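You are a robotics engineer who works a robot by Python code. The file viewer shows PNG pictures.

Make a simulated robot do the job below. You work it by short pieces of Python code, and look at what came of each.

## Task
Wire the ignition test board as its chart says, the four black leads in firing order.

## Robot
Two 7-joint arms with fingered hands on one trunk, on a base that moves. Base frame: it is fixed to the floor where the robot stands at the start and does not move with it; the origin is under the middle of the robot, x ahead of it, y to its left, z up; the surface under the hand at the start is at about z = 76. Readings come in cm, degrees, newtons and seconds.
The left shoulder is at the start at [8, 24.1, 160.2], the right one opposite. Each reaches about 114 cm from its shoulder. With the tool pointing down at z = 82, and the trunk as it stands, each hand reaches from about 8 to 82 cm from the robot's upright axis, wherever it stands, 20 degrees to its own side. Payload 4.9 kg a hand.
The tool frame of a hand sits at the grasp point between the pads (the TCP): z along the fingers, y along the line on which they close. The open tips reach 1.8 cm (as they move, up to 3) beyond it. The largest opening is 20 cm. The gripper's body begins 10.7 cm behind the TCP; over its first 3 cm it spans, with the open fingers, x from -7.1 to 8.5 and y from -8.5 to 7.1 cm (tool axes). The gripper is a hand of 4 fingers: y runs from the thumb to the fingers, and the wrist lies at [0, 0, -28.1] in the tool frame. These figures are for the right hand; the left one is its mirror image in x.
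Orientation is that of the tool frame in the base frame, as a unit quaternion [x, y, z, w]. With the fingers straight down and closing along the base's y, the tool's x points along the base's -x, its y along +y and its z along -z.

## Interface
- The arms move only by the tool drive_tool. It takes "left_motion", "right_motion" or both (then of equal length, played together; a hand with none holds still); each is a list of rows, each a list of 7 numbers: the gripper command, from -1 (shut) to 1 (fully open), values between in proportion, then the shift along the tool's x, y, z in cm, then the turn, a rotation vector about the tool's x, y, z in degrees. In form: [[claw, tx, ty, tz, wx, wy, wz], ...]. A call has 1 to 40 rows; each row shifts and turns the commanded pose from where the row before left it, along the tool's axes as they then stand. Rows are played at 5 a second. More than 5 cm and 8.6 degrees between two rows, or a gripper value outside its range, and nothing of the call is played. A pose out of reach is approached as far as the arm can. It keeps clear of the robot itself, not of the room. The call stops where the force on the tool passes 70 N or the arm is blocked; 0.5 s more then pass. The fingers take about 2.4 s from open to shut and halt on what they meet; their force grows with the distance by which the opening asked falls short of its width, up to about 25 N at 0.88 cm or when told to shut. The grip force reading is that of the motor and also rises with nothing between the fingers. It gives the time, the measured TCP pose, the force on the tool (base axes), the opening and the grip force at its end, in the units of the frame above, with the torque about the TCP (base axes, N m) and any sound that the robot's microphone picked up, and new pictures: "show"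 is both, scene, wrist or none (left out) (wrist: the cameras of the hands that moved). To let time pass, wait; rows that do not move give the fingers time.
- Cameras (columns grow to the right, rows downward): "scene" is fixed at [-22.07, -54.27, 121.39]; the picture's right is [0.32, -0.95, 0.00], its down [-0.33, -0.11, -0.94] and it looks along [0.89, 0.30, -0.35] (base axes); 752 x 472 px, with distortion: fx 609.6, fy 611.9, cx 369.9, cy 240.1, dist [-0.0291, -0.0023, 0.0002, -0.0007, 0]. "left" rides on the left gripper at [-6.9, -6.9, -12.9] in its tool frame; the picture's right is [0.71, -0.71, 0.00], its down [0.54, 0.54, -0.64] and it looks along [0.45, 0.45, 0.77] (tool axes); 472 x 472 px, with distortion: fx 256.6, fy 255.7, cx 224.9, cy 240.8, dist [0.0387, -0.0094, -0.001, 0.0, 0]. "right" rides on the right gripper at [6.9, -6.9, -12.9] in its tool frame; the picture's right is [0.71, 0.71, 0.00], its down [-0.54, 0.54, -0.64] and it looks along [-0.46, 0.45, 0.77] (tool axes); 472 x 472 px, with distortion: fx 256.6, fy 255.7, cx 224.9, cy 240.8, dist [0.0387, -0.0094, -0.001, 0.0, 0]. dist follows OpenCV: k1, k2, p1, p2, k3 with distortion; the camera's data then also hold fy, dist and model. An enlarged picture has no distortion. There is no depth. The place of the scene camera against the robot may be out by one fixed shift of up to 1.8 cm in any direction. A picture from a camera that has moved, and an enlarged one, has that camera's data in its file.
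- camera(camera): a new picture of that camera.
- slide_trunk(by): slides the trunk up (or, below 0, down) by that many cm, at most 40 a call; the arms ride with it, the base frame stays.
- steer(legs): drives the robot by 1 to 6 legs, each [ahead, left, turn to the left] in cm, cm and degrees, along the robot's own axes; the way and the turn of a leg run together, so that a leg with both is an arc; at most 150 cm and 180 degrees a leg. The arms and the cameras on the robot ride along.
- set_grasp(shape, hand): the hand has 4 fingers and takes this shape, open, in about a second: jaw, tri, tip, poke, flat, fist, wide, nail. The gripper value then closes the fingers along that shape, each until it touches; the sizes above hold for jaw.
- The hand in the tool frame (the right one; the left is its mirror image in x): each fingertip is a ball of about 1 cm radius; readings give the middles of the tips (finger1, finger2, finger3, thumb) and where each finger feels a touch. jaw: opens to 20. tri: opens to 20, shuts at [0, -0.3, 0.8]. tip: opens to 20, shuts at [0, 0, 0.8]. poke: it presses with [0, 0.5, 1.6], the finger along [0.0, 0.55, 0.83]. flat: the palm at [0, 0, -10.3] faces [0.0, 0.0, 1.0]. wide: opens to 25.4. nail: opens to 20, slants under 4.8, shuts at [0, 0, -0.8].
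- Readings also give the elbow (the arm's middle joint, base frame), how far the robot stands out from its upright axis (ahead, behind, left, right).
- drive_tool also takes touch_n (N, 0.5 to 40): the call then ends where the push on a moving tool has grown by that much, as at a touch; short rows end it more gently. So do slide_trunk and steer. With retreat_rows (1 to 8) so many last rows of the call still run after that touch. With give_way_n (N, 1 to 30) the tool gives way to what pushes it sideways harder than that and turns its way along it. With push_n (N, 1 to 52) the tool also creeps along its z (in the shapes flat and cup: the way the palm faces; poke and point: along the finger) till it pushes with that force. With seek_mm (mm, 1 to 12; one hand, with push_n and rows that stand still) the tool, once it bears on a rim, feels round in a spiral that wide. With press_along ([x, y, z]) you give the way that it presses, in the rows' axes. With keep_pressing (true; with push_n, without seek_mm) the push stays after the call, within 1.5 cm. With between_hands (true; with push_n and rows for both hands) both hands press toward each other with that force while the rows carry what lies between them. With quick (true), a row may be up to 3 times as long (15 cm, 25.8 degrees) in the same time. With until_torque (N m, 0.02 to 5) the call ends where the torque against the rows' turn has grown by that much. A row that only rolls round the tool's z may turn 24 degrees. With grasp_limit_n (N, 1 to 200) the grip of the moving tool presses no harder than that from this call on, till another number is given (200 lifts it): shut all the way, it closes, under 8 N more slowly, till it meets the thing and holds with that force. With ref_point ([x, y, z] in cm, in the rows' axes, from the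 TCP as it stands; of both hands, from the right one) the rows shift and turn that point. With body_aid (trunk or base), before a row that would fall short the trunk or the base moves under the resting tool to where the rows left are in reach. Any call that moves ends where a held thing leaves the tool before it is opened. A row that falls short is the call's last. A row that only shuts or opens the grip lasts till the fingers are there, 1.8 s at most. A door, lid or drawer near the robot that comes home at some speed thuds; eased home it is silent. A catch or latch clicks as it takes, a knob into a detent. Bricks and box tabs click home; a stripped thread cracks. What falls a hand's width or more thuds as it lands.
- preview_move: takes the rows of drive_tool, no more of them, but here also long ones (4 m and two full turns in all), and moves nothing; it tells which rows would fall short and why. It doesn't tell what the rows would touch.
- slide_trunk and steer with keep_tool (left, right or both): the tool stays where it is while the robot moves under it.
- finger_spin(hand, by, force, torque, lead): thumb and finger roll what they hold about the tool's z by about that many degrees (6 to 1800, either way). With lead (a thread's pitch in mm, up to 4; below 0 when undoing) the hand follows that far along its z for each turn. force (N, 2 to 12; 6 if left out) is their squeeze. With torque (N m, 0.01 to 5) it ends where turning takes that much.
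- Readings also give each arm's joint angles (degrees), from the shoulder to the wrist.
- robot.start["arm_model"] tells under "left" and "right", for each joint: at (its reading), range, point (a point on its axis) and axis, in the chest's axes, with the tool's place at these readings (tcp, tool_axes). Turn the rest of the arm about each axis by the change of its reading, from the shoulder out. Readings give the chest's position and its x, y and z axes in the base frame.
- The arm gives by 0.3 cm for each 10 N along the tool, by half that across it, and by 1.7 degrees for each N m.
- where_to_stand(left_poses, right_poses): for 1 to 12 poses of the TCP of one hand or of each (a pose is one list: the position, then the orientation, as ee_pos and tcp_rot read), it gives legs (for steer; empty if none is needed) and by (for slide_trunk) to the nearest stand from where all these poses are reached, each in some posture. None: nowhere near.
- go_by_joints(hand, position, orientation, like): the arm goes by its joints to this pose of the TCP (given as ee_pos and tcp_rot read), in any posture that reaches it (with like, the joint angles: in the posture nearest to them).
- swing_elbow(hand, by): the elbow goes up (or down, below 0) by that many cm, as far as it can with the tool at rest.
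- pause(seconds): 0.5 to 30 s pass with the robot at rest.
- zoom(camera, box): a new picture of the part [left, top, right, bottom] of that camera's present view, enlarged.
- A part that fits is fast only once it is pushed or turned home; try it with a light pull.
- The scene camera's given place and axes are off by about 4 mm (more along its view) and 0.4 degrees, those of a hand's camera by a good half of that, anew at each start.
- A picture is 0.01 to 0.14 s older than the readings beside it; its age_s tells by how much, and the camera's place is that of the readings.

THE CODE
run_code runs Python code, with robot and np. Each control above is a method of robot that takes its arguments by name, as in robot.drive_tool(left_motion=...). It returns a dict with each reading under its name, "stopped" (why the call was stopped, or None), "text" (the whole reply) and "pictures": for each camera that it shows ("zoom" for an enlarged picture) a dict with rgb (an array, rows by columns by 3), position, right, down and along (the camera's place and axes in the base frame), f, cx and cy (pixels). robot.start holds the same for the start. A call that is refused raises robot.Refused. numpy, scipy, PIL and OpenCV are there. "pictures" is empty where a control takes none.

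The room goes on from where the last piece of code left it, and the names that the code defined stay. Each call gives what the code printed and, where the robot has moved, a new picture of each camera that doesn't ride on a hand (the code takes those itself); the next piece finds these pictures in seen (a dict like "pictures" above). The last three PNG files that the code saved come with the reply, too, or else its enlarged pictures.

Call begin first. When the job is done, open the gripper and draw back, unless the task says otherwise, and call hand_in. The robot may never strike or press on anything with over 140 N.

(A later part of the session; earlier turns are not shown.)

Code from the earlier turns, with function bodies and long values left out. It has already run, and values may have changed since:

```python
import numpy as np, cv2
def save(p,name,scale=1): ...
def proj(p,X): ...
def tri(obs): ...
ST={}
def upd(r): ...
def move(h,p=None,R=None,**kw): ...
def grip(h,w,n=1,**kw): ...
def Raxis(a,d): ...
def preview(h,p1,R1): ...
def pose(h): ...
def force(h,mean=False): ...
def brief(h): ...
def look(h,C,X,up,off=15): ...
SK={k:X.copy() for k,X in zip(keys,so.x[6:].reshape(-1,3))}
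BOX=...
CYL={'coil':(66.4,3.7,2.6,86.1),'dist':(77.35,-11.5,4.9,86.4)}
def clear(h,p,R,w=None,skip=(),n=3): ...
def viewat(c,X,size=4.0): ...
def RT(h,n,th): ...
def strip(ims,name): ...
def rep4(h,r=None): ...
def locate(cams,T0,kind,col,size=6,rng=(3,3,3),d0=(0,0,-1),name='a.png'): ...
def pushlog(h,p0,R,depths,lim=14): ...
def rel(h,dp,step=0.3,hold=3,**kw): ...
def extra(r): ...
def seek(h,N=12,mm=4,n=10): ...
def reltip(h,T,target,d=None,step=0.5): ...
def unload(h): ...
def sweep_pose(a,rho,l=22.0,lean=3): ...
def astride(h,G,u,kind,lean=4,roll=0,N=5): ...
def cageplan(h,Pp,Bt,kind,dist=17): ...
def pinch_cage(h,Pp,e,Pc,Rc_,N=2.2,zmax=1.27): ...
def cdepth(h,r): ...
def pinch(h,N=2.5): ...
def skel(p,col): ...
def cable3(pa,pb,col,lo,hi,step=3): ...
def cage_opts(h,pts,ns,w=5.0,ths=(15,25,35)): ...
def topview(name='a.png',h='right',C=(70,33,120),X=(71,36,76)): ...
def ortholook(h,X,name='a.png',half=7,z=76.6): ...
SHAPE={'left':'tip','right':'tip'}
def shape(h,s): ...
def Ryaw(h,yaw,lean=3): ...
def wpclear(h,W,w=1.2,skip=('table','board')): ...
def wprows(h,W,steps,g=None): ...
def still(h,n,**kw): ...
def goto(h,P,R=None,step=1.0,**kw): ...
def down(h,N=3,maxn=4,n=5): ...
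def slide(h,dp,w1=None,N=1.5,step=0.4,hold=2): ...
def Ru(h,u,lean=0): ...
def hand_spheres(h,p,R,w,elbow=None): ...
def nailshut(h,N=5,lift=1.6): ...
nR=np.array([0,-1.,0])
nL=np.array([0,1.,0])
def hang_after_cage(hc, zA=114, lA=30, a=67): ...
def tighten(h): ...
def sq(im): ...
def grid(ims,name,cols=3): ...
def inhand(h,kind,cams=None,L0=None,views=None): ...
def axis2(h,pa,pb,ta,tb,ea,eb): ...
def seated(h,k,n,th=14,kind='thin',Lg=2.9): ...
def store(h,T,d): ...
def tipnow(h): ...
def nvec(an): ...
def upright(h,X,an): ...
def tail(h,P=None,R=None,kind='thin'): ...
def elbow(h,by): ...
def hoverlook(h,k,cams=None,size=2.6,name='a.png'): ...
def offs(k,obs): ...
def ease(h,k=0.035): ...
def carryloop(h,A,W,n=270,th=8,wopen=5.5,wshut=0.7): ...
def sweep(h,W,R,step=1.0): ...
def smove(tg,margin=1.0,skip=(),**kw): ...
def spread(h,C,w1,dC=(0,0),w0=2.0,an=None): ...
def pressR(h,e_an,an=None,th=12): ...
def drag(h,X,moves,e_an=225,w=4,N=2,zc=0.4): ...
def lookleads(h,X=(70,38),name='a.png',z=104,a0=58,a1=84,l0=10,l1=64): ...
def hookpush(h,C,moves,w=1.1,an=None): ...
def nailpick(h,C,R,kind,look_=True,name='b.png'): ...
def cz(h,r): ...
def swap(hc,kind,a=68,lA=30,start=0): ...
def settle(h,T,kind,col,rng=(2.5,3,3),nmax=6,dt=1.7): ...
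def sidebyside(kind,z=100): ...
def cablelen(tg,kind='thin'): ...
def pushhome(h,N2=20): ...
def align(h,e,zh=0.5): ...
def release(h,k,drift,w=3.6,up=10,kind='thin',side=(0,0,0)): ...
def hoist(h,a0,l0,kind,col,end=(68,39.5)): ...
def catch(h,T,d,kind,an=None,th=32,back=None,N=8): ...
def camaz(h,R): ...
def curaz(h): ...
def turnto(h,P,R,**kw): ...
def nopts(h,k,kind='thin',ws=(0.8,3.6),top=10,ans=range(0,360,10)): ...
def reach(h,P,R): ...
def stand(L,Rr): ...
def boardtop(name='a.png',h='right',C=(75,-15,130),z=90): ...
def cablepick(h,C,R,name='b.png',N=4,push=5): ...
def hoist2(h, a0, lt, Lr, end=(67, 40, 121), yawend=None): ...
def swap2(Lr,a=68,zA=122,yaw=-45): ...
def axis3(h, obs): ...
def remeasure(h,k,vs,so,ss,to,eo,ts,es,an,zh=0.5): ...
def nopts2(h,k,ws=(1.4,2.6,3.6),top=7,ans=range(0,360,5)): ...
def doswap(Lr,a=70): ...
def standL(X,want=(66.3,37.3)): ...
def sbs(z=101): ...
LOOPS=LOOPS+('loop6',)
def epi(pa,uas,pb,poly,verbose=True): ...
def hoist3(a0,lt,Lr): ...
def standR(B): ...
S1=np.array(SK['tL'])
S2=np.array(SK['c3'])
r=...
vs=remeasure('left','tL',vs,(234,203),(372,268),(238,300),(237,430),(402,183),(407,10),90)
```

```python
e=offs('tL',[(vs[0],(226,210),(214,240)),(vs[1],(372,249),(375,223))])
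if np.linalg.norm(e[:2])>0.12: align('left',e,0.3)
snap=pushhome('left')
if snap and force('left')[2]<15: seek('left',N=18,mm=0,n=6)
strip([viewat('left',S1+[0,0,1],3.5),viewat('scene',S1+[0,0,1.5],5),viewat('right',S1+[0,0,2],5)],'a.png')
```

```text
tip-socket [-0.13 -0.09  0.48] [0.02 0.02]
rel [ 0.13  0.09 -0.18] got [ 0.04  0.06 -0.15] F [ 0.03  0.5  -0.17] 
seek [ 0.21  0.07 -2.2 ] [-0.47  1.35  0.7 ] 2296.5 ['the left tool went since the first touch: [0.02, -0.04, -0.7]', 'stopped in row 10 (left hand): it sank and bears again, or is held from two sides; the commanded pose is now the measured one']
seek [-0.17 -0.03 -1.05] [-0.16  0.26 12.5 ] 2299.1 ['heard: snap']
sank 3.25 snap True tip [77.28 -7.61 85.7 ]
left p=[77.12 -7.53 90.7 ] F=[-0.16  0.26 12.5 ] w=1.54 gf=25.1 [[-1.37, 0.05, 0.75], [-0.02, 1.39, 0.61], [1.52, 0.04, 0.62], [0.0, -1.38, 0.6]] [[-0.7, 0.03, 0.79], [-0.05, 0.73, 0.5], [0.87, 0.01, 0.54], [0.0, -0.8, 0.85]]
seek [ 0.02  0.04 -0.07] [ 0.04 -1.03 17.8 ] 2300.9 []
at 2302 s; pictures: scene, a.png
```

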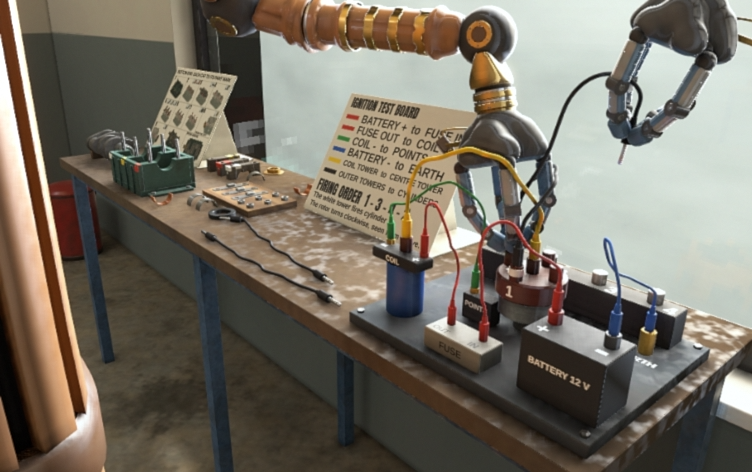

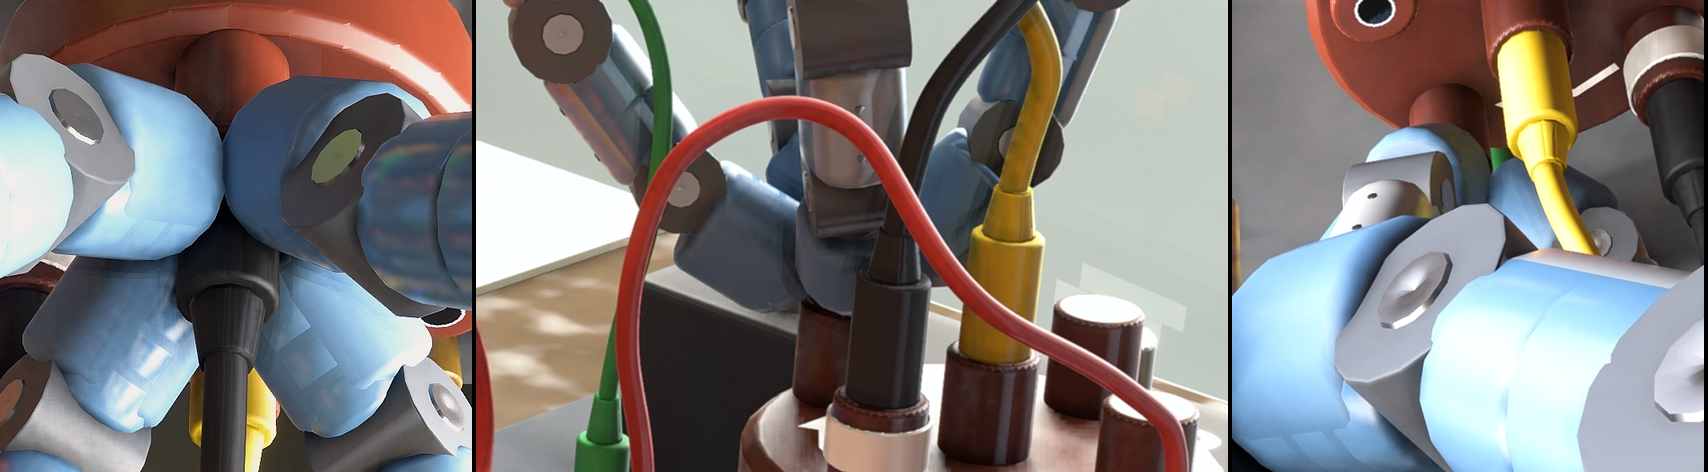

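```python
r=release('left','tL',drift=(1.5,6.5,0),w=2.5,up=8,kind='thick',side=np.array([0,0.15,0])); print(r['stopped'],force('left'))
if not r['stopped']:
    p,R=pose('left'); r=move('left',p+[0.5,2,12],R,step=1.5,touch_n=4); print(r['stopped'])
strip([viewat('left',S1+[0,0,4],7),viewat('scene',S1+[3,0,8],16)],'a.png')
```

```text
rel [0.   0.   0.55] got [-0.   -0.01  0.05] F [-1.15 -1.15  3.37] 
rel [0.   0.15 0.5 ] got [0.09 0.12 0.56] F [-1.34  1.06 -0.3 ] 
left p=[78.76 -0.73 99.38] F=[-0.38  0.24  0.5 ] w=3.69 gf=0.0 q=[39.6, 56.3, -94.6, 104.8, 63.5, -81.0, -70.4] err=0.27cm 0.3deg
None [-0.38  0.24  0.5 ]
left p=[ 79.35   1.14 111.33] F=[-0.26 -0.16 -1.1 ] w=3.69 gf=0.2 q=[39.8, 63.9, -86.4, 111.6, 73.0, -88.5, -66.3] err=0.17cm 0.0deg
None
at 2322 s; pictures: scene, a.png
```

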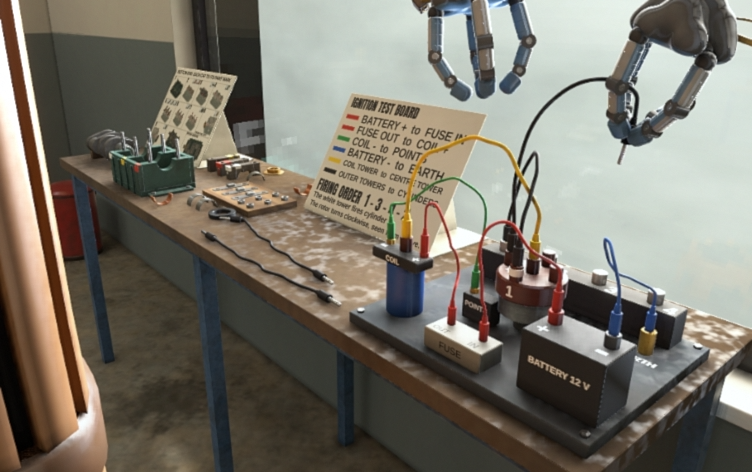

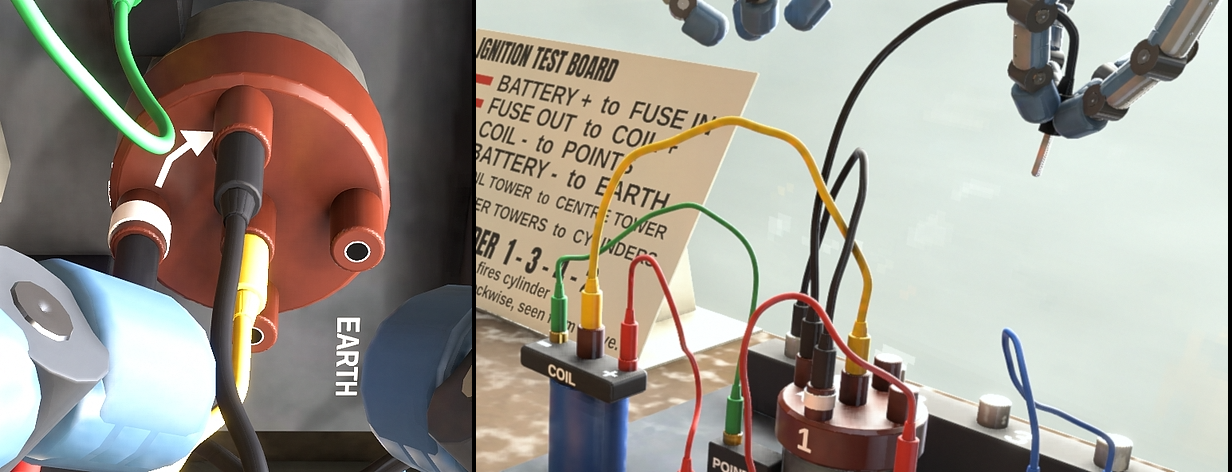

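```python
p,R=pose('left'); smove({'left':(p+[-2,8,3],R)},step=2.5,verbose=False)
P,R=upright('right',S2-[0,0,2.9],270); print(clear('right',P,R,3.6,skip=('c3',),n=4),preview('right',P,R)['text'][:150])
r=smove({'right':upright('right',S2+[0,0,7],270)},step=1.5,verbose=False,skip=LOOPS)
r=smove({'right':upright('right',S2+[0,0,1.3],270)},step=0.7,verbose=False,skip=LOOPS+('c3',),margin=0.2,touch_n=4,hold=2); print(r['stopped'],force('right')); print(brief('right'))
vs=hoverlook('right','c3',cams=('right','scene'))
```

```text
[(-1.47, 'loop4'), (-0.34, 'loop6'), (1.62, 'block'), (2.85, 'tB')] every row is in reach
right fingertips at the last pose, as now bent (base frame): [[66.3, -59.6, 86.4], [67.1, -58.0, 86.9], [69.0, -59.0, 87.0], [67
None [ 0.04 -0.45 -0.3 ]
right p=[ 88.26 -16.07  91.59] F=[ 0.04 -0.45 -0.3 ] w=1.32 gf=24.6 q=[46.3, 62.1, -102.2, 86.3, 75.7, -63.9, -93.0]
right hole score 204.3 uv [236.85 198.05] at [ 88.54 -15.76  84.83] tip-hole [-0.12 -0.05  1.36] tip uv [244.8  270.99]
scene hole score -0.2 uv [378.61 263.75] at [ 89.   -15.64  84.83] tip-hole [-0.58 -0.17  1.36] tip uv [380.2 197.5]
at 2330 s; pictures: scene, a.png
```

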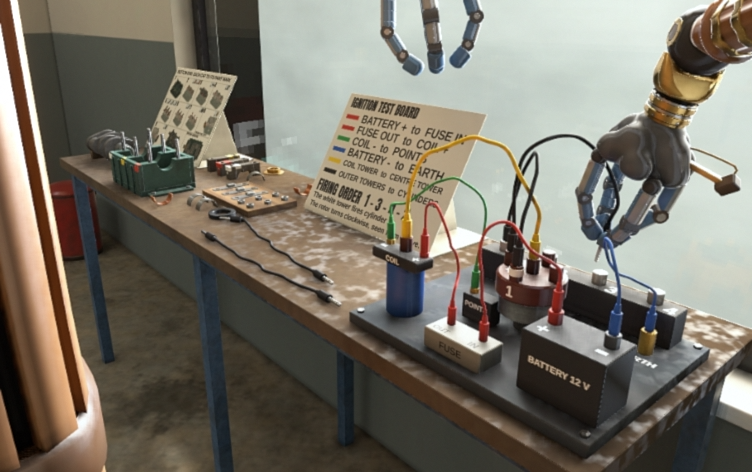

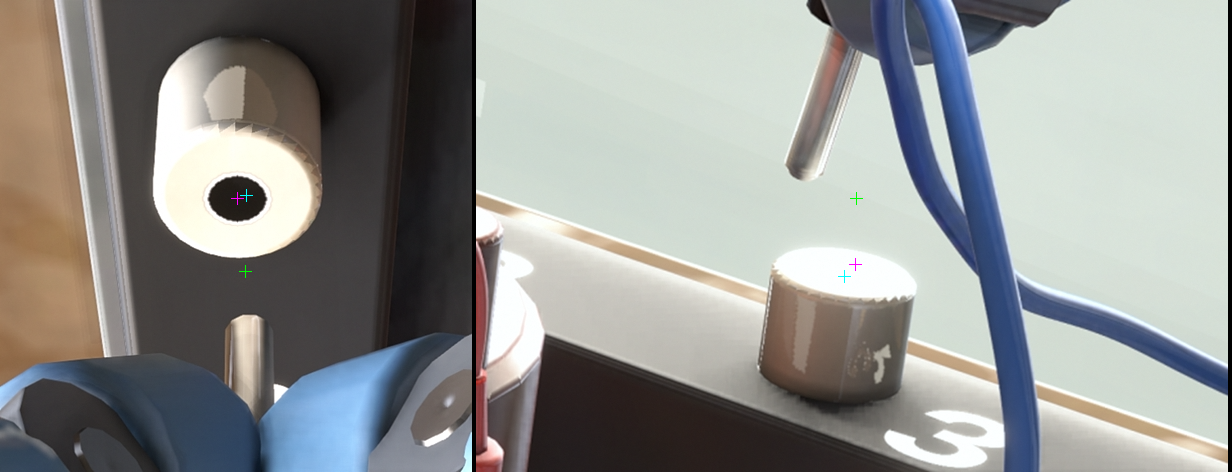

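```python
rep4('right',upd(robot.drive_tool(right_motion=[[-1,0,0,0,0,0,0]]*2)))
vs=remeasure('right','c3',vs,(237,198),(367,274),(248,322),(250,410),(326,173),(370,35),270,zh=0.9)
```

```text
right p=[ 88.26 -16.07  91.6 ] F=[ 0.21 -0.34 -1.  ] w=1.31 gf=25.0 [[1.26, -0.04, 0.65], [0.01, 1.37, 0.69], [-1.52, 0.03, 0.72], [-0.02, -1.29, 0.7]] [[0.48, -0.02, 0.86], [-0.21, 0.83, 0.57], [-1.0, -0.05, 0.63], [0.05, -0.74, 0.74]]
right tip [ 88.45 -14.92  86.3 ] [0.07 0.07] d [ 0.03  0.17 -0.98] tip-gc [ 0.11  0.78 -4.58]
tip-socket [-0.15  0.8   1.47]
right TIP [ 0.33 -0.5   5.39] AX [ 0.1  -0.12  0.99]
tilt 9.94332638561032
rel [-0.1  -0.02 -0.32] got [-0.21  0.15 -0.5 ] F [ 0.01  0.09 -0.33] 
rel [ 0.11 -0.17  0.  ] got [ 0.1  -0.18  0.18] F [ 0.2  -0.25  0.22] 
right hole score 195.6 uv [228.22 212.82] at [ 88.72 -15.72  84.83] tip-hole [-0.13 -0.02  0.9 ] tip uv [239.11 252.71]
scene hole score -0.3 uv [369.54 256.93] at [ 88.8  -15.6   84.83] tip-hole [-0.21 -0.14  0.9 ] tip uv [377.81 210.75]
at 2335 s; pictures: scene, a.png
```

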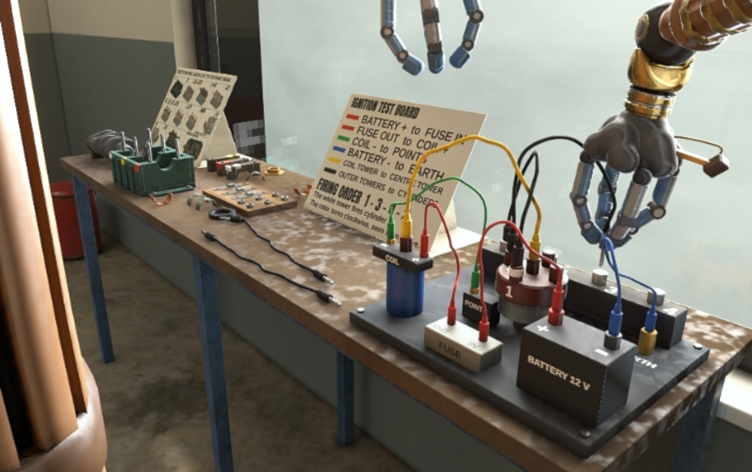

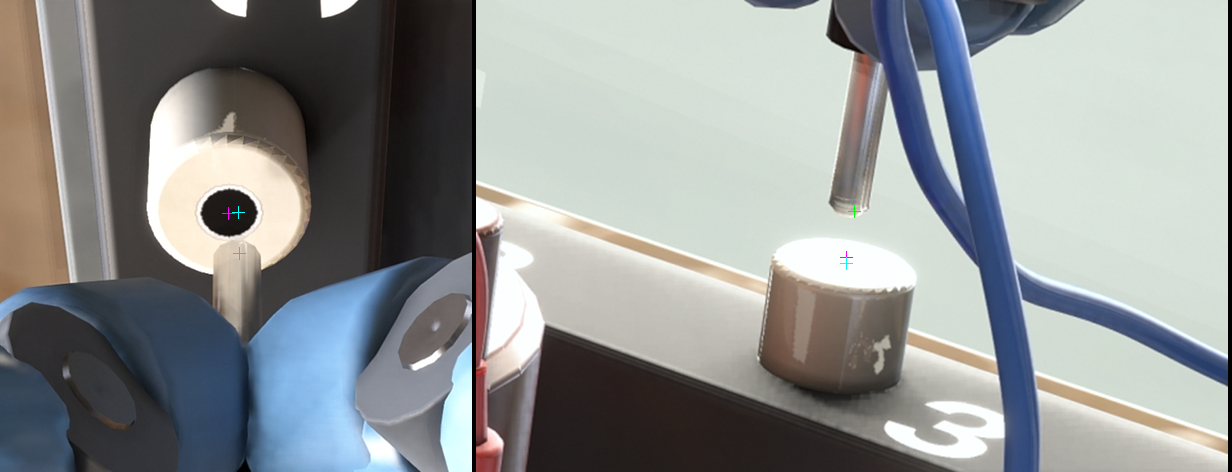

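```python
e=offs('c3',[(vs[0],(228,213),(237,250)),(vs[1],(367,264),(373,210))])
align('right',e,0.3)
snap=pushhome('right')
if snap and force('right')[2]<15: seek('right',N=18,mm=0,n=6)
strip([viewat('right',S2+[0,0,1],3.5),viewat('scene',S2+[0,0,1.5],5)],'a.png')
```

```text
tip-socket [-0.11 -0.06  0.96] [0.03 0.03]
rel [ 0.11  0.06 -0.66] got [ 0.15 -0.09 -0.77] F [ 0.34  0.04 -0.22] 
rel [-0.03  0.14  0.  ] got [ 0.1   0.25 -0.08] F [ 0.01 -0.13 -0.36] 
seek [-0.   -0.25 -1.89] [-0.43 -0.26  0.8 ] 2341.4 ['the right tool went since the first touch: [-0.13, -0.04, -1.54]', 'stopped in row 10 (right hand): it sank and bears again, or is held from two sides; the commanded pose is now the measured one']
seek [-0.07 -0.03 -0.31] [-2.66 -0.44 17.5 ] 2343.7 []
rel [-0.09 -0.02  0.  ] got [ 0.04 -0.01 -0.23] F [-1.74 -0.1  13.87] 
[]
seek [ 0.01  0.01 -0.69] [-1.81 -0.86 19.7 ] 2346.8 ['heard: snap']
sank 3.12 snap True tip [ 88.72 -15.99  81.76]
right p=[ 88.76 -16.1   87.19] F=[-1.81 -0.86 19.7 ] w=1.34 gf=24.8 [[1.22, 0.09, 0.7], [0.11, 1.43, 0.73], [-1.59, 0.09, 0.51], [0.02, -1.29, 0.58]] [[0.5, -0.08, 0.73], [-0.13, 0.82, 0.61], [-1.05, 0.14, 0.56], [0.01, -0.7, 0.67]]
at 2347 s; pictures: scene, a.png
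```

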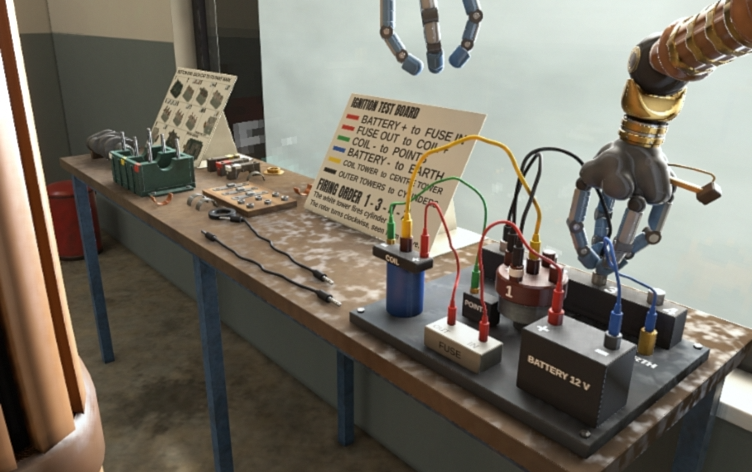

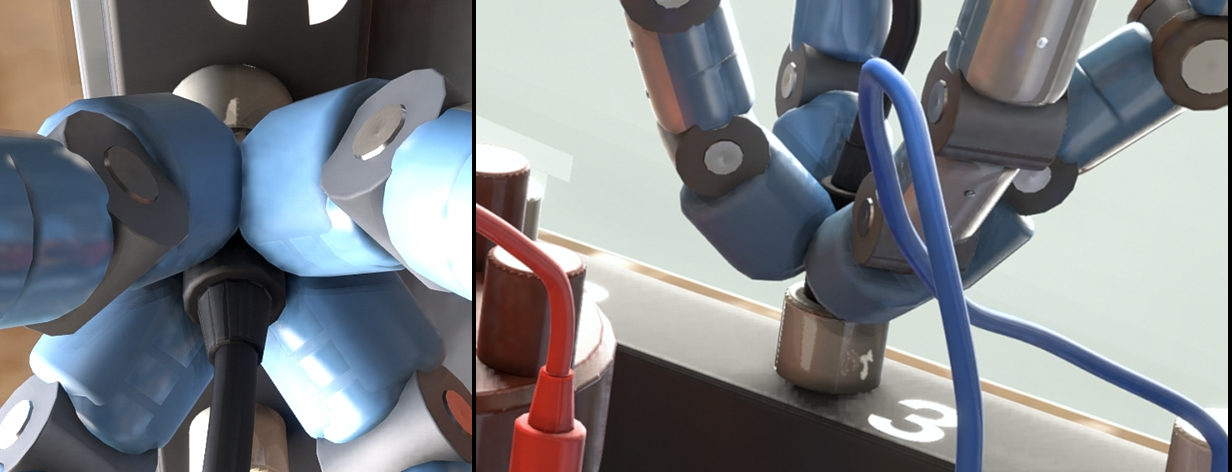

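```python
r=release('right','c3',drift=(1,-7,0),w=3.6,up=13,kind='thick'); print(r['stopped'],force('right'))
a=viewat('right',S2+[0,0,3],6)
p,R=pose('right'); smove({'right':(p+[-2,-2,14],R)},step=2.5,verbose=False,skip=LOOPS)
BOX['loop7']=([76,-17,88],[89.5,-6,105]); LOOPS=LOOPS+('loop7',)
grip('left',20,n=1)
p,R=look('left',(80,22,119),(80,-8,92),[0,1,0]); turnto('left',p,R,hold=2)
pz=boardtop('a.png',C=(77,-16,131)); ptop=viewat('right',[80,-10,95],14); pleft=viewat('left',[80,-10,95],14); psc=viewat('scene',[80,-10,95],12)
strip([ptop,pleft,psc],'b.png'); save(a,'c.png')
```

```text
rel [0.  0.  0.6] got [0.   0.   0.03] F [-2.11 -0.84  9.43] 
rel [0.   0.   0.23] got [-0.17  0.17  0.02] F [-0.76 -0.51  3.14] 
rel [0.  0.  0.5] got [-0.12  0.15  0.46] F [-0.02  0.81 -0.4 ] 
right p=[ 89.73 -23.01 100.26] F=[ 0.24 -0.2  -0.3 ] w=3.62 gf=0.1 q=[46.4, 71.8, -99.6, 90.4, 77.7, -76.5, -88.6] err=0.28cm 0.0deg
None [ 0.24 -0.2  -0.3 ]
at 2368 s; pictures: scene, a.png, b.png, c.png
```

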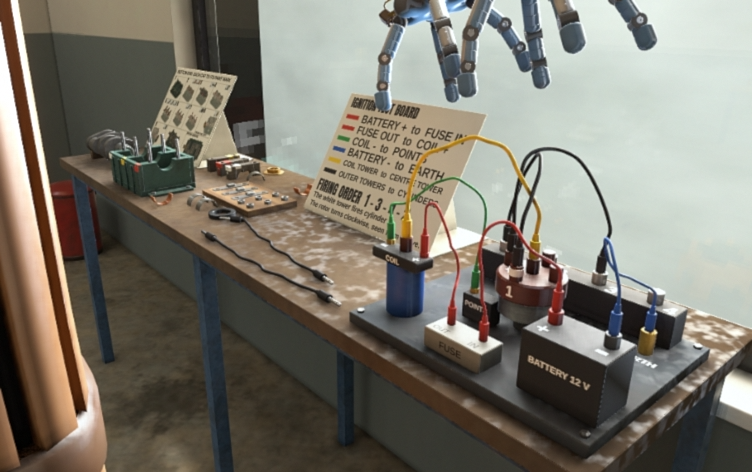

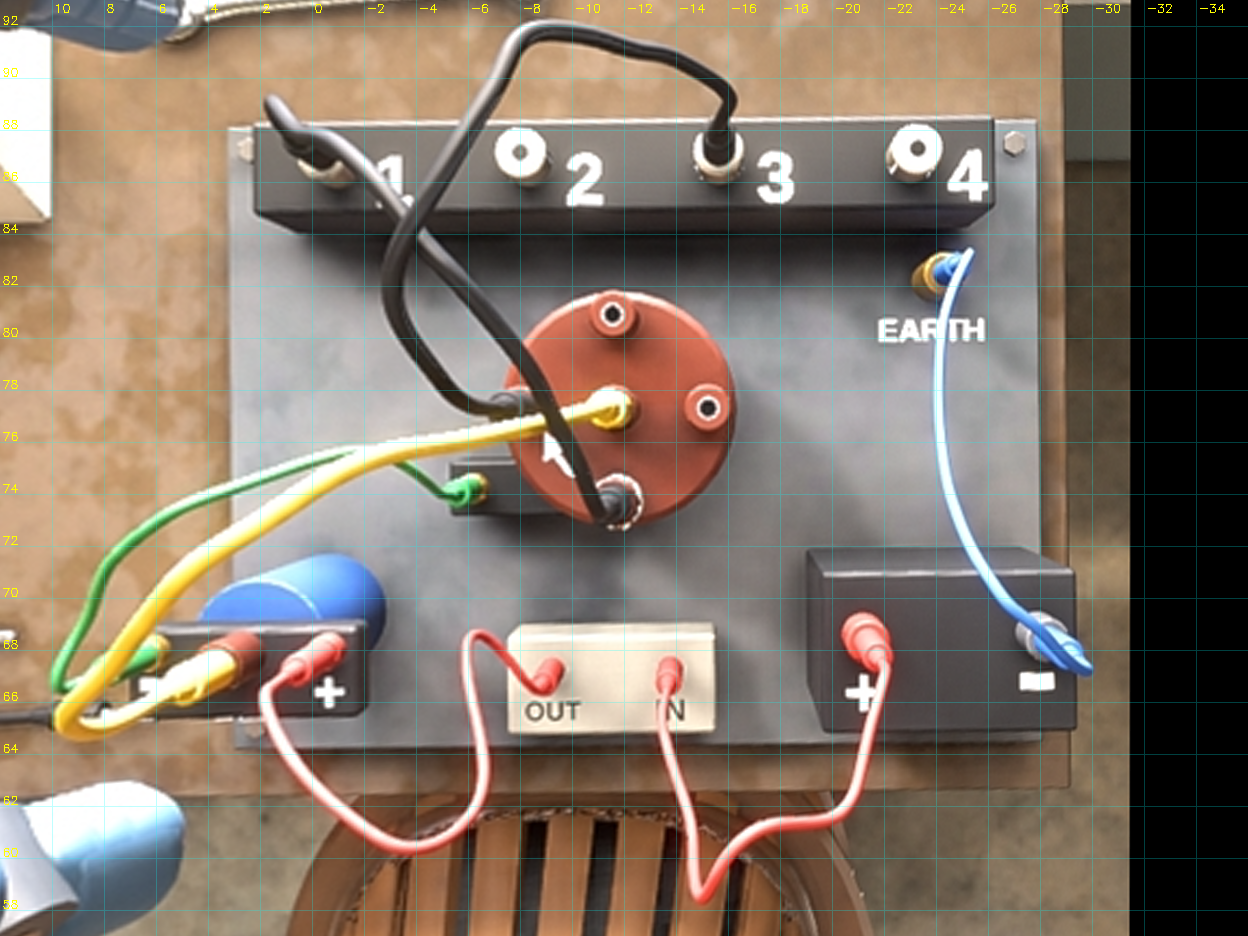

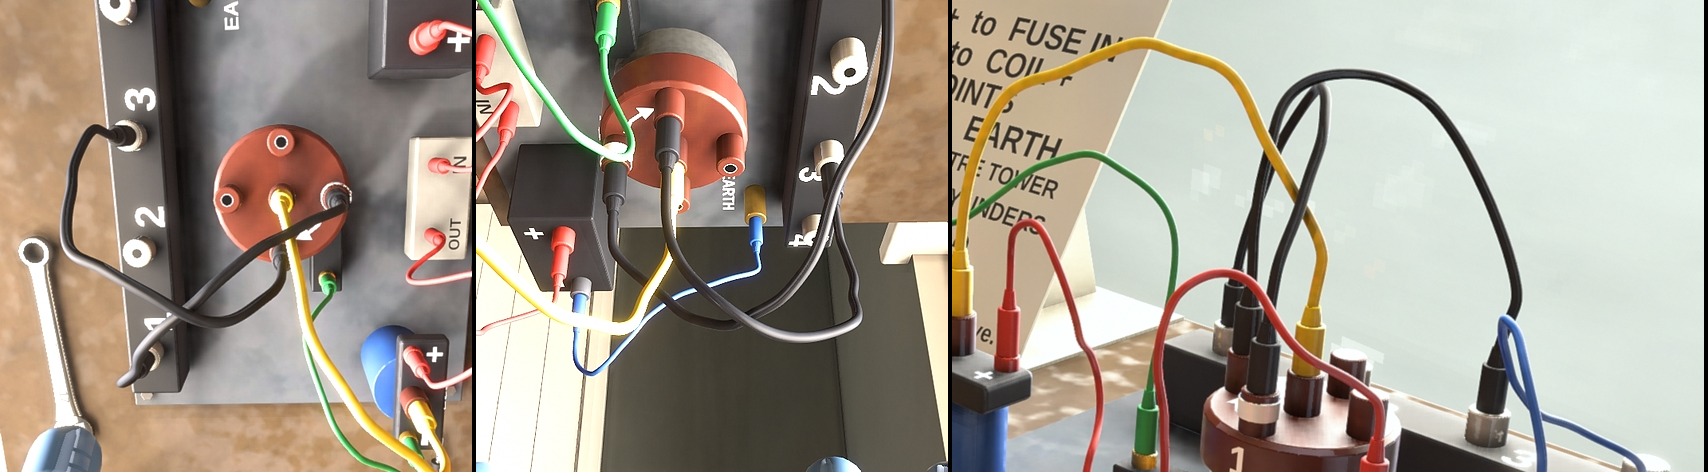

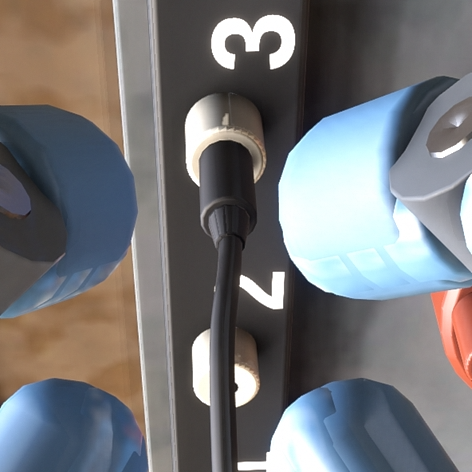

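```python
turnto('right',[68,-32,116],RT('right',nR,14)); grip('right',5.5,n=1)
for an in(0,-5,10):
    P,R=upright('left',np.array(SK['tB'])-[0,0,2.9],an); print(an,reach('left',P,R))
p,R=pose('left'); smove({'left':([70,35,112],RT('left',nL,0))},step=3,verbose=False)
pL=lookleads('left',(68,50),'b.png',a0=55,a1=80,l0=18,l1=73)
print({k:BOX[k] for k in('tray','shells','copper')},CYL)
```

```text
0 ([[7.5, -7.5, 0.0]], 0.0)
-5 ([[7.5, -7.5, 0.0]], 0.0)
10 ([[7.5, -7.5, 0.0]], 0.0)
{'tray': ([73, 63.7, 76], [86.3, 83, 77.6]), 'shells': ([66.3, 74.5, 76], [71.5, 83, 78.3]), 'copper': ([91, 69.5, 76], [97, 73, 78.3])} {'coil': (66.4, 3.7, 2.6, 86.1), 'dist': (77.35, -11.5, 4.9, 86.4), 'ring': (69, 68.6, 3.1, 77.0), 'nut00': (75, 66.2, 1.0, 78.4), 'nut01': (75, 70.4, 1.0, 78.4), 'nut10': (79.7, 66.2, 1.0, 78.4), 'nut11': (79.7, 70.4, 1.0, 78.4), 'nut20': (84.4, 66.2, 1.0, 78.4), 'nut21': (84.4, 70.4, 1.0, 78.4)}
at 2379 s; pictures: scene, b.png
```

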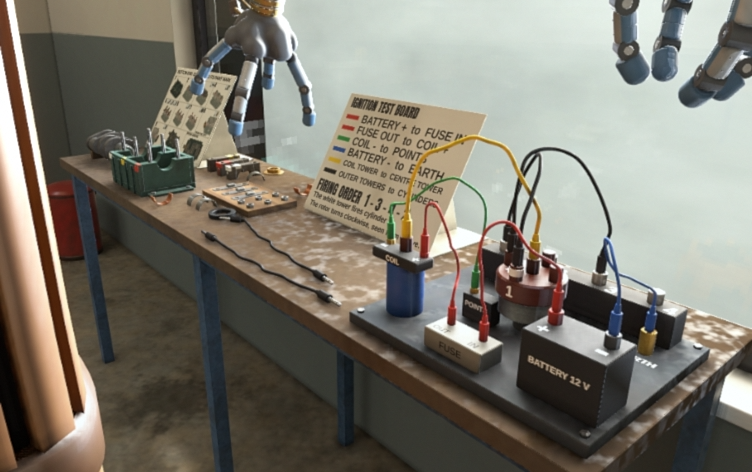

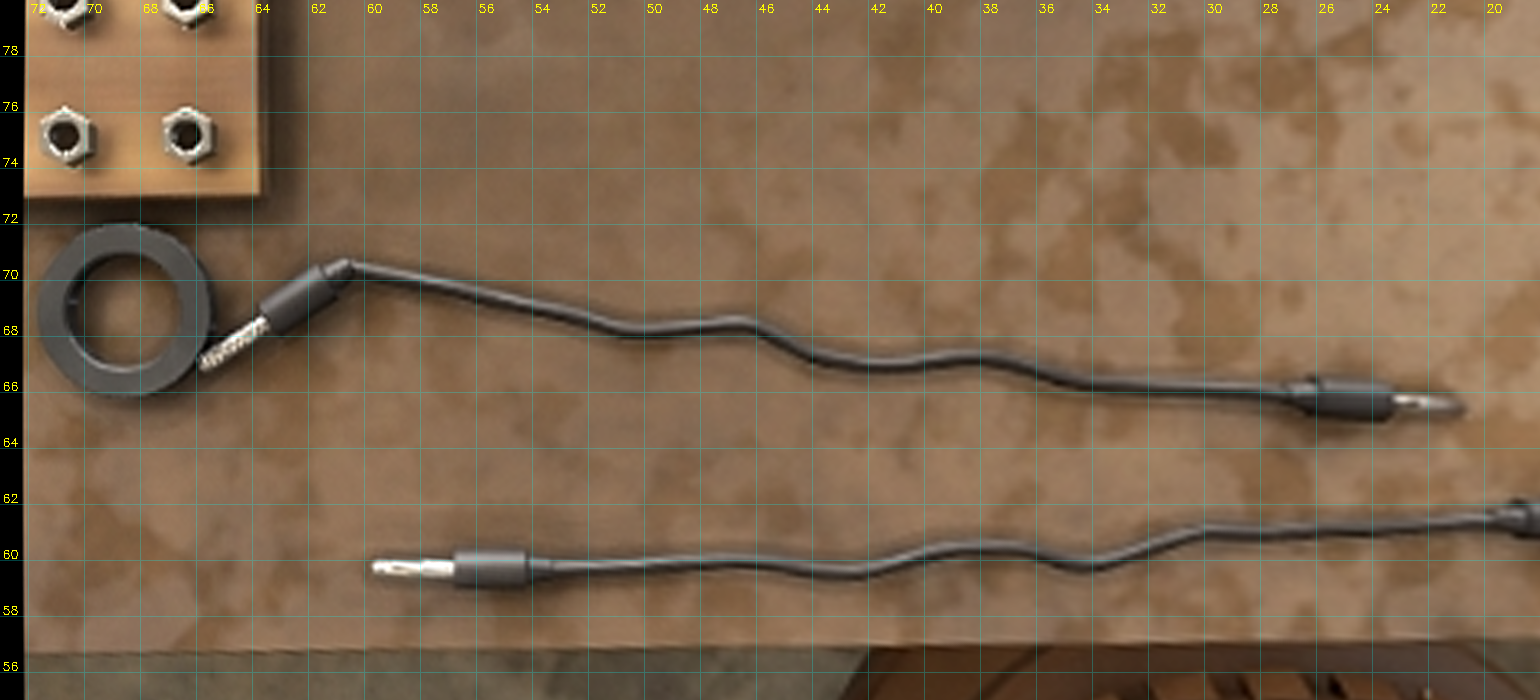

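```python
grip('left',3,n=4)
SB=np.array(SK['tB'])
smove({'right':([72,-42,118],RT('right',nR,14))},step=3,verbose=False)
P,R=upright('left',SB+[0,0,20],0)
smove({'left':([76,15,116],RT('left',nvec(60),10))},step=3,verbose=False)
print(preview('left',P,R)['text'][:400])
try:
    smove({'left':(P,R)},step=3,verbose=False)
except Exception as ex: print(ex)
print(brief('left'),ST['left joints allow a turn about the tool\'s z of'])
P2,R2=upright('left',SB-[0,0,3.3],0); print(preview('left',P2,R2)['text'][:400])
print([ (j['range']) for j in robot.start['arm_model']['left']['joints']] if 'joints' in robot.start['arm_model']['left'] else robot.start['arm_model']['left'])
```

```text
every row is in reach
left fingertips at the last pose, as now bent (base frame): [[65.9, -50.9, 112.5], [63.1, -49.2, 113.5], [61.3, -52.1, 113.4], [64.1, -53.9, 112.5]]
left p=[ 81.39 -11.45 113.92] F=[ 0.27 -0.07  0.4 ] w=2.95 gf=0.1 q=[10.3, 74.9, -84.2, 81.3, 89.1, -99.0, -154.3] [10.0, -320.0]
every row is in reach
left fingertips at the last pose, as now bent (base frame): [[65.9, -50.7, 88.9], [63.1, -49.0, 89.8], [61.4, -51.9, 89.8], [64.2, -53.7, 88.9]]
{'at': [-5.39, 27.04, 3.48, 88.42, -1.76, -115.2, 91.53], 'range': [[-107.0, 107.0], [-66.0, 124.0], [-147.0, 147.0], [2.0, 147.0], [-164.0, 164.0], [-115.0, 115.0], [-172.0, 172.0]], 'point': [[7.21, 24.27, 11.06], [7.26, 24.26, 0.02], [13.39, 23.67, -11.9], [31.36, 22.21, -37.82], [45.05, 21.72, -35.82], [70.34, 21.06, -23.66], [70.4, 21.05, -30.66]], 'axis': [[-0.0046, 0.001, 1.0], [-0.0939, -0.9956, 0.0006], [-0.4567, 0.0436, 0.8885], [-0.04, -0.9988, 0.0285], [-0.901, 0.0238, -0.4332], [-0.0267, -0.9996, 0.0008], [-0.0082, 0.001, 1.0]], 'slides': [False, False, False, False, False, False, False], 'tcp': [70.57, 21.03, -51.73], 'tool_axes':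 [[-1.0, 0.0, -0.0082], [0.0, 1.0, -0.001], [0.0082, -0.001, -1.0]]}
at 2391 s; pictures: scene
```

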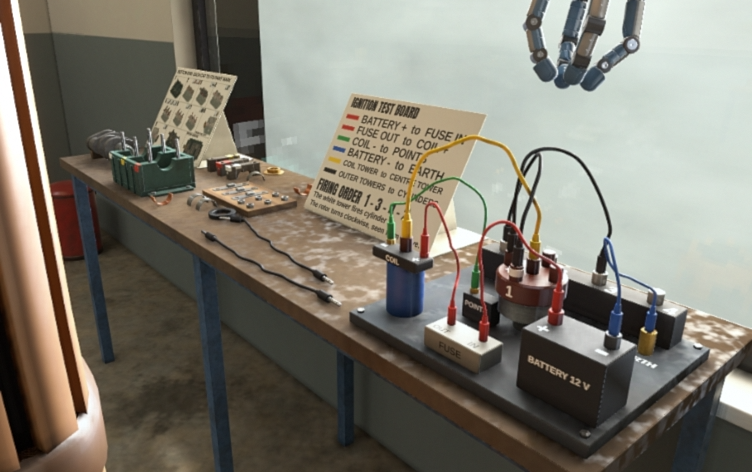

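```python
smove({'left':([74,20,116],RT('left',nvec(70),5))},step=3,verbose=False)
smove({'right':([68,-32,118],RT('right',nR,14))},step=3,verbose=False)
smove({'left':([68,42,108],RT('left',nvec(130),0))},step=3,verbose=False)
R=Ryaw('left',16,0)
SHAPE_old=SHAPE['left']; SHAPE['left']='nail'; print(clear('left',np.array([68.25,50,76.5]),R,1.7,skip=('table',),n=3)); SHAPE['left']=SHAPE_old
r=cablepick('left',(68.25,50),R); print(cz('left',r))
```

```text
[(2.55, 'ring'), (7.54, 'tray'), (8.91, 'nut00')]
rel [ 0.   0.  -1.2] got [-0.04  0.07 -1.26] F [ 0.07 -0.31 -0.1 ] 
left p=[68.27 50.03 76.21] F=[0.6  0.36 4.8 ] w=1.77 gf=0.0 [[0.03, 1.78, -0.78], [-0.02, -1.82, -0.86]] [None, [-0.07, 1.86, 0.15], None, [-0.02, -1.78, 0.09]] None
left p=[68.35 49.97 76.06] F=[ 0.02 -0.81  8.3 ] w=0.0 gf=3.7 [[-14.34, 0.07, -1.03], [-0.03, 1.05, -0.65], [14.24, -0.01, -1.02], [0.0, -0.88, -0.75]] [None, [-0.04, 0.65, 0.19], None, [0.0, -0.7, 0.24]]
left p=[68.25 49.9  77.45] F=[ 0.04 -0.45 -0.8 ] w=0.0 gf=3.5 [[-12.79, 0.04, 0.04], [-0.03, 1.05, -0.65], [12.51, 0.03, 0.03], [0.0, -0.88, -0.75]] None
None
at 2419 s; pictures: scene, b.png
```

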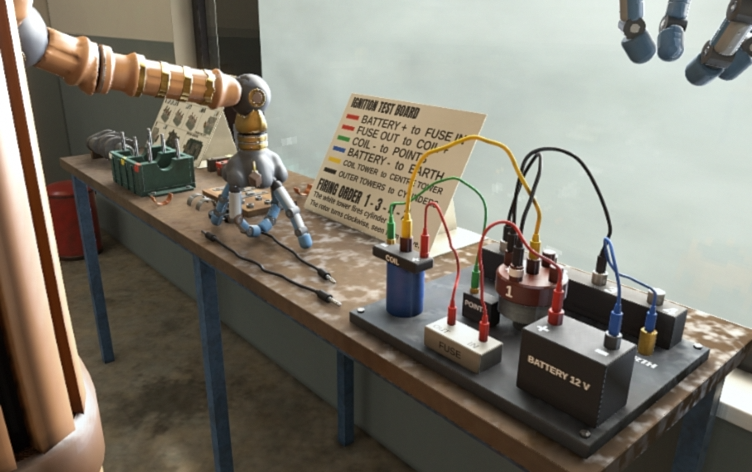

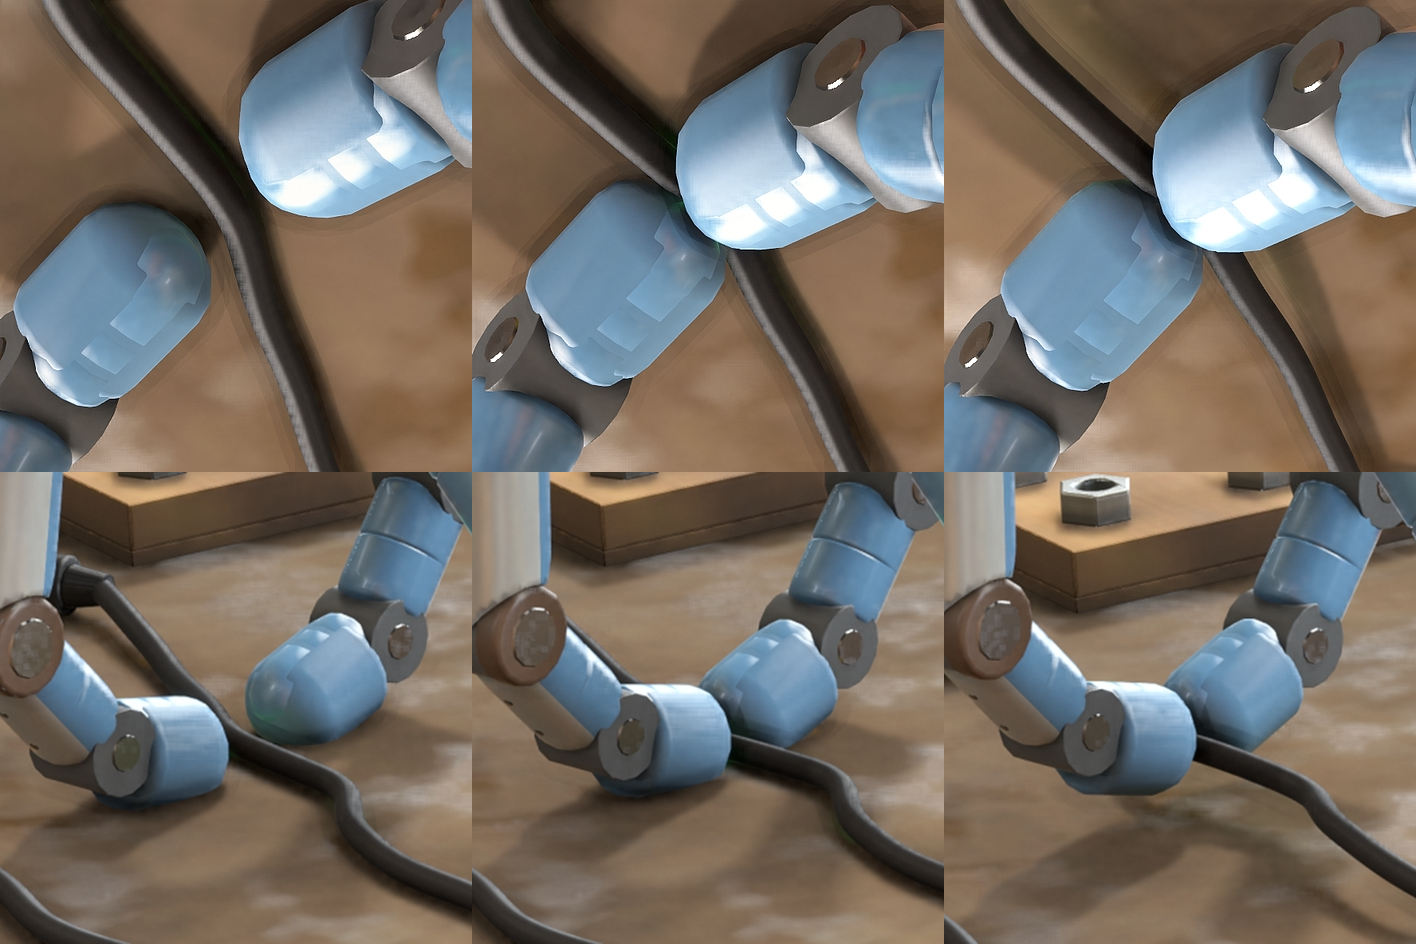

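```python
p,R=pose('left'); r=move('left',p+[0.3,-3,2],R,step=0.8,verbose=False)
r=upd(robot.slide_trunk(by=6)); print(r['stopped'],ST['chest position'])
def hoist3(a0,lt,Lr,tl=-6):
    B=hoist2('left',a0,lt,Lr,end=(67.2,42.4,96.7+Lr),yawend=0)
    p,R=pose('left'); smove({'left':(p,Raxis([1,0,0],tl)@R)},step=0.4,verbose=False)
    Ro=RT('right',nR,31)
    smove({'right':([66,0,120],Ro)},step=3.5,verbose=False)
    T,d,vs=locate(['left','scene'],np.array([66.5,35.2,91.7]),'thick','black',size=9,rng=(3,3,2),name='b.png'); return T,d,vs
T,d,vs=hoist3(68,26,23.4,tl=-11)
```

```text
None [15.8, -11.96, 156.87]
(9.02, 'loop3 [68.  32.1 99.1] f=0.00')
None None 2429.2
left p=[ 67.14  42.4  120.01] F=[-0.4   0.46 -1.  ] w=0.0 gf=4.2 [[-12.54, 0.02, 0.09], [0.0, 1.05, -0.58], [12.6, 0.03, 0.1], [0.0, -0.88, -0.75]] None
expect [67.2 37.4 93.2]
plug [69.9  33.7  94.29] [ 0.12  0.16 -0.98] 0.35 [0.03, 0.36]
at 2435 s; pictures: scene, b.png
```

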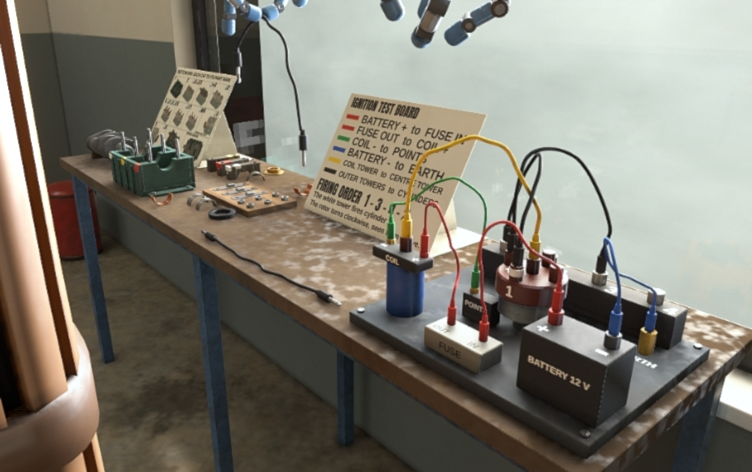

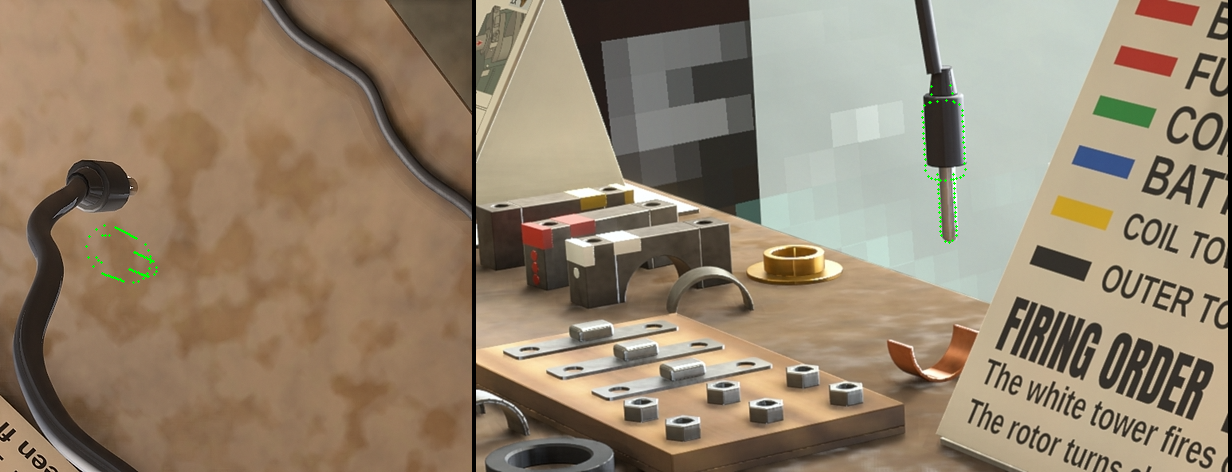

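```python
X,e=tri([(vs[0],(133,184)),(vs[1],(473,238))]); print(X,e)
B=np.array([66.5,35.0,92.5]); p,R=pose('left'); smove({'left':(p+B-X,R)},step=0.45,verbose=False)
T,d,vs=standR(B)
```

```text
[68.2  31.32 95.07] [0.13 0.13]
plug [65.71 34.32 92.87] [-0.02  0.05 -1.  ] 0.73 [0.29, 0.34]
plug [66.09 34.64 92.73] [ 0. -0. -1.] 0.72 [0.33, 0.45]
plug [66.06 34.65 92.72] [-0.   -0.01 -1.  ] 0.71 [0.33, 0.44]
left p=[ 65.43  45.91 117.58] F=[ 0.5   0.53 -0.7 ] w=0.0 gf=4.1 [[-12.54, 0.02, 0.09], [0.0, 1.05, -0.58], [12.6, 0.03, 0.1], [0.0, -0.88, -0.75]] None
4.153956002781161
at 2450 s; pictures: scene, a.png
```

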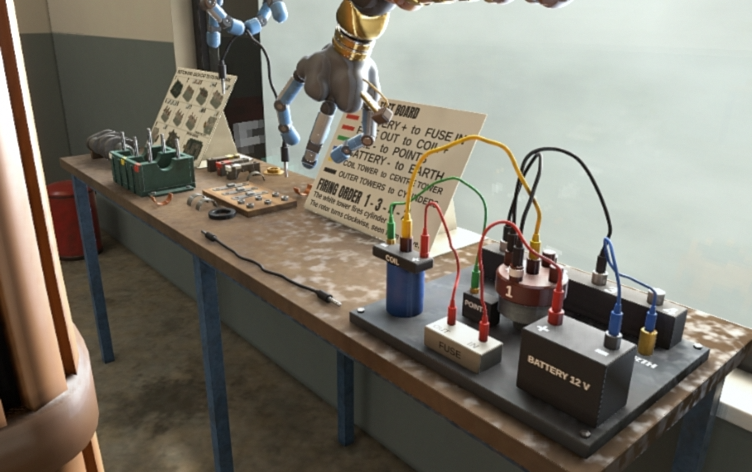

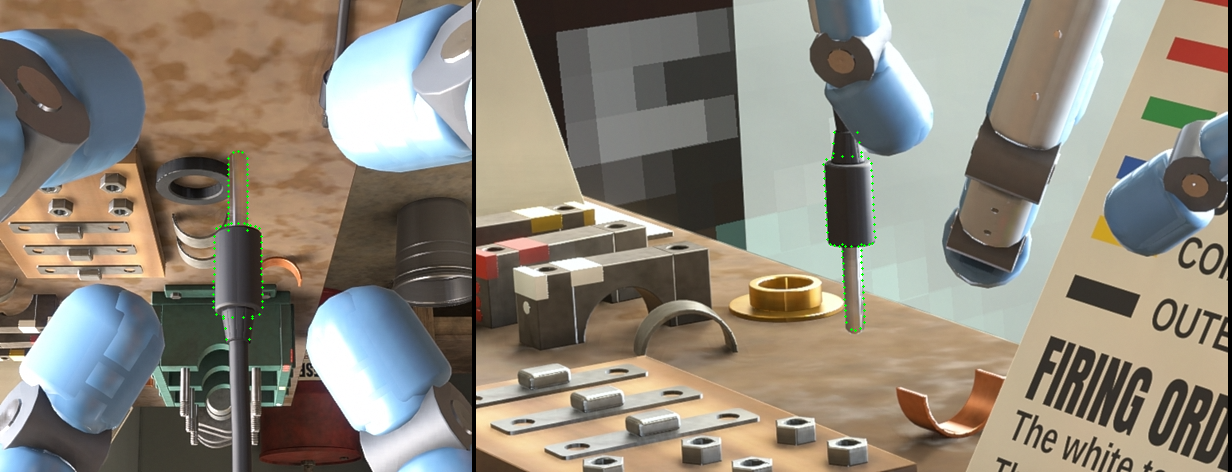

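```python
ims,r=catch('right',T,d,'thick',back=1.62); strip(ims,'a.png'); rep4('left')
```

```text
right p=[65.88 34.43 97.83] F=[-0.18 -1.05 -0.3 ] w=1.18 gf=8.2 [[1.61, 0.01, 0.92], [0.01, 1.52, 0.66], [-1.4, 0.03, 0.82], [-0.01, -1.54, 0.73]] [[0.93, -0.08, 1.0], [0.12, 0.8, 0.55], [-0.7, 0.06, 0.71], [0.09, -0.77, 1.03]]
gc [65.81 34.78 97.11] G [66.07 34.69 97.24] 2455.0
left p=[ 65.43  45.91 117.58] F=[ 0.02 -0.22 -0.6 ] w=0.0 gf=4.2 [[-12.54, 0.02, 0.09], [0.0, 1.05, -0.58], [12.6, 0.03, 0.1], [0.0, -0.88, -0.75]] None
at 2455 s; pictures: scene, a.png
```

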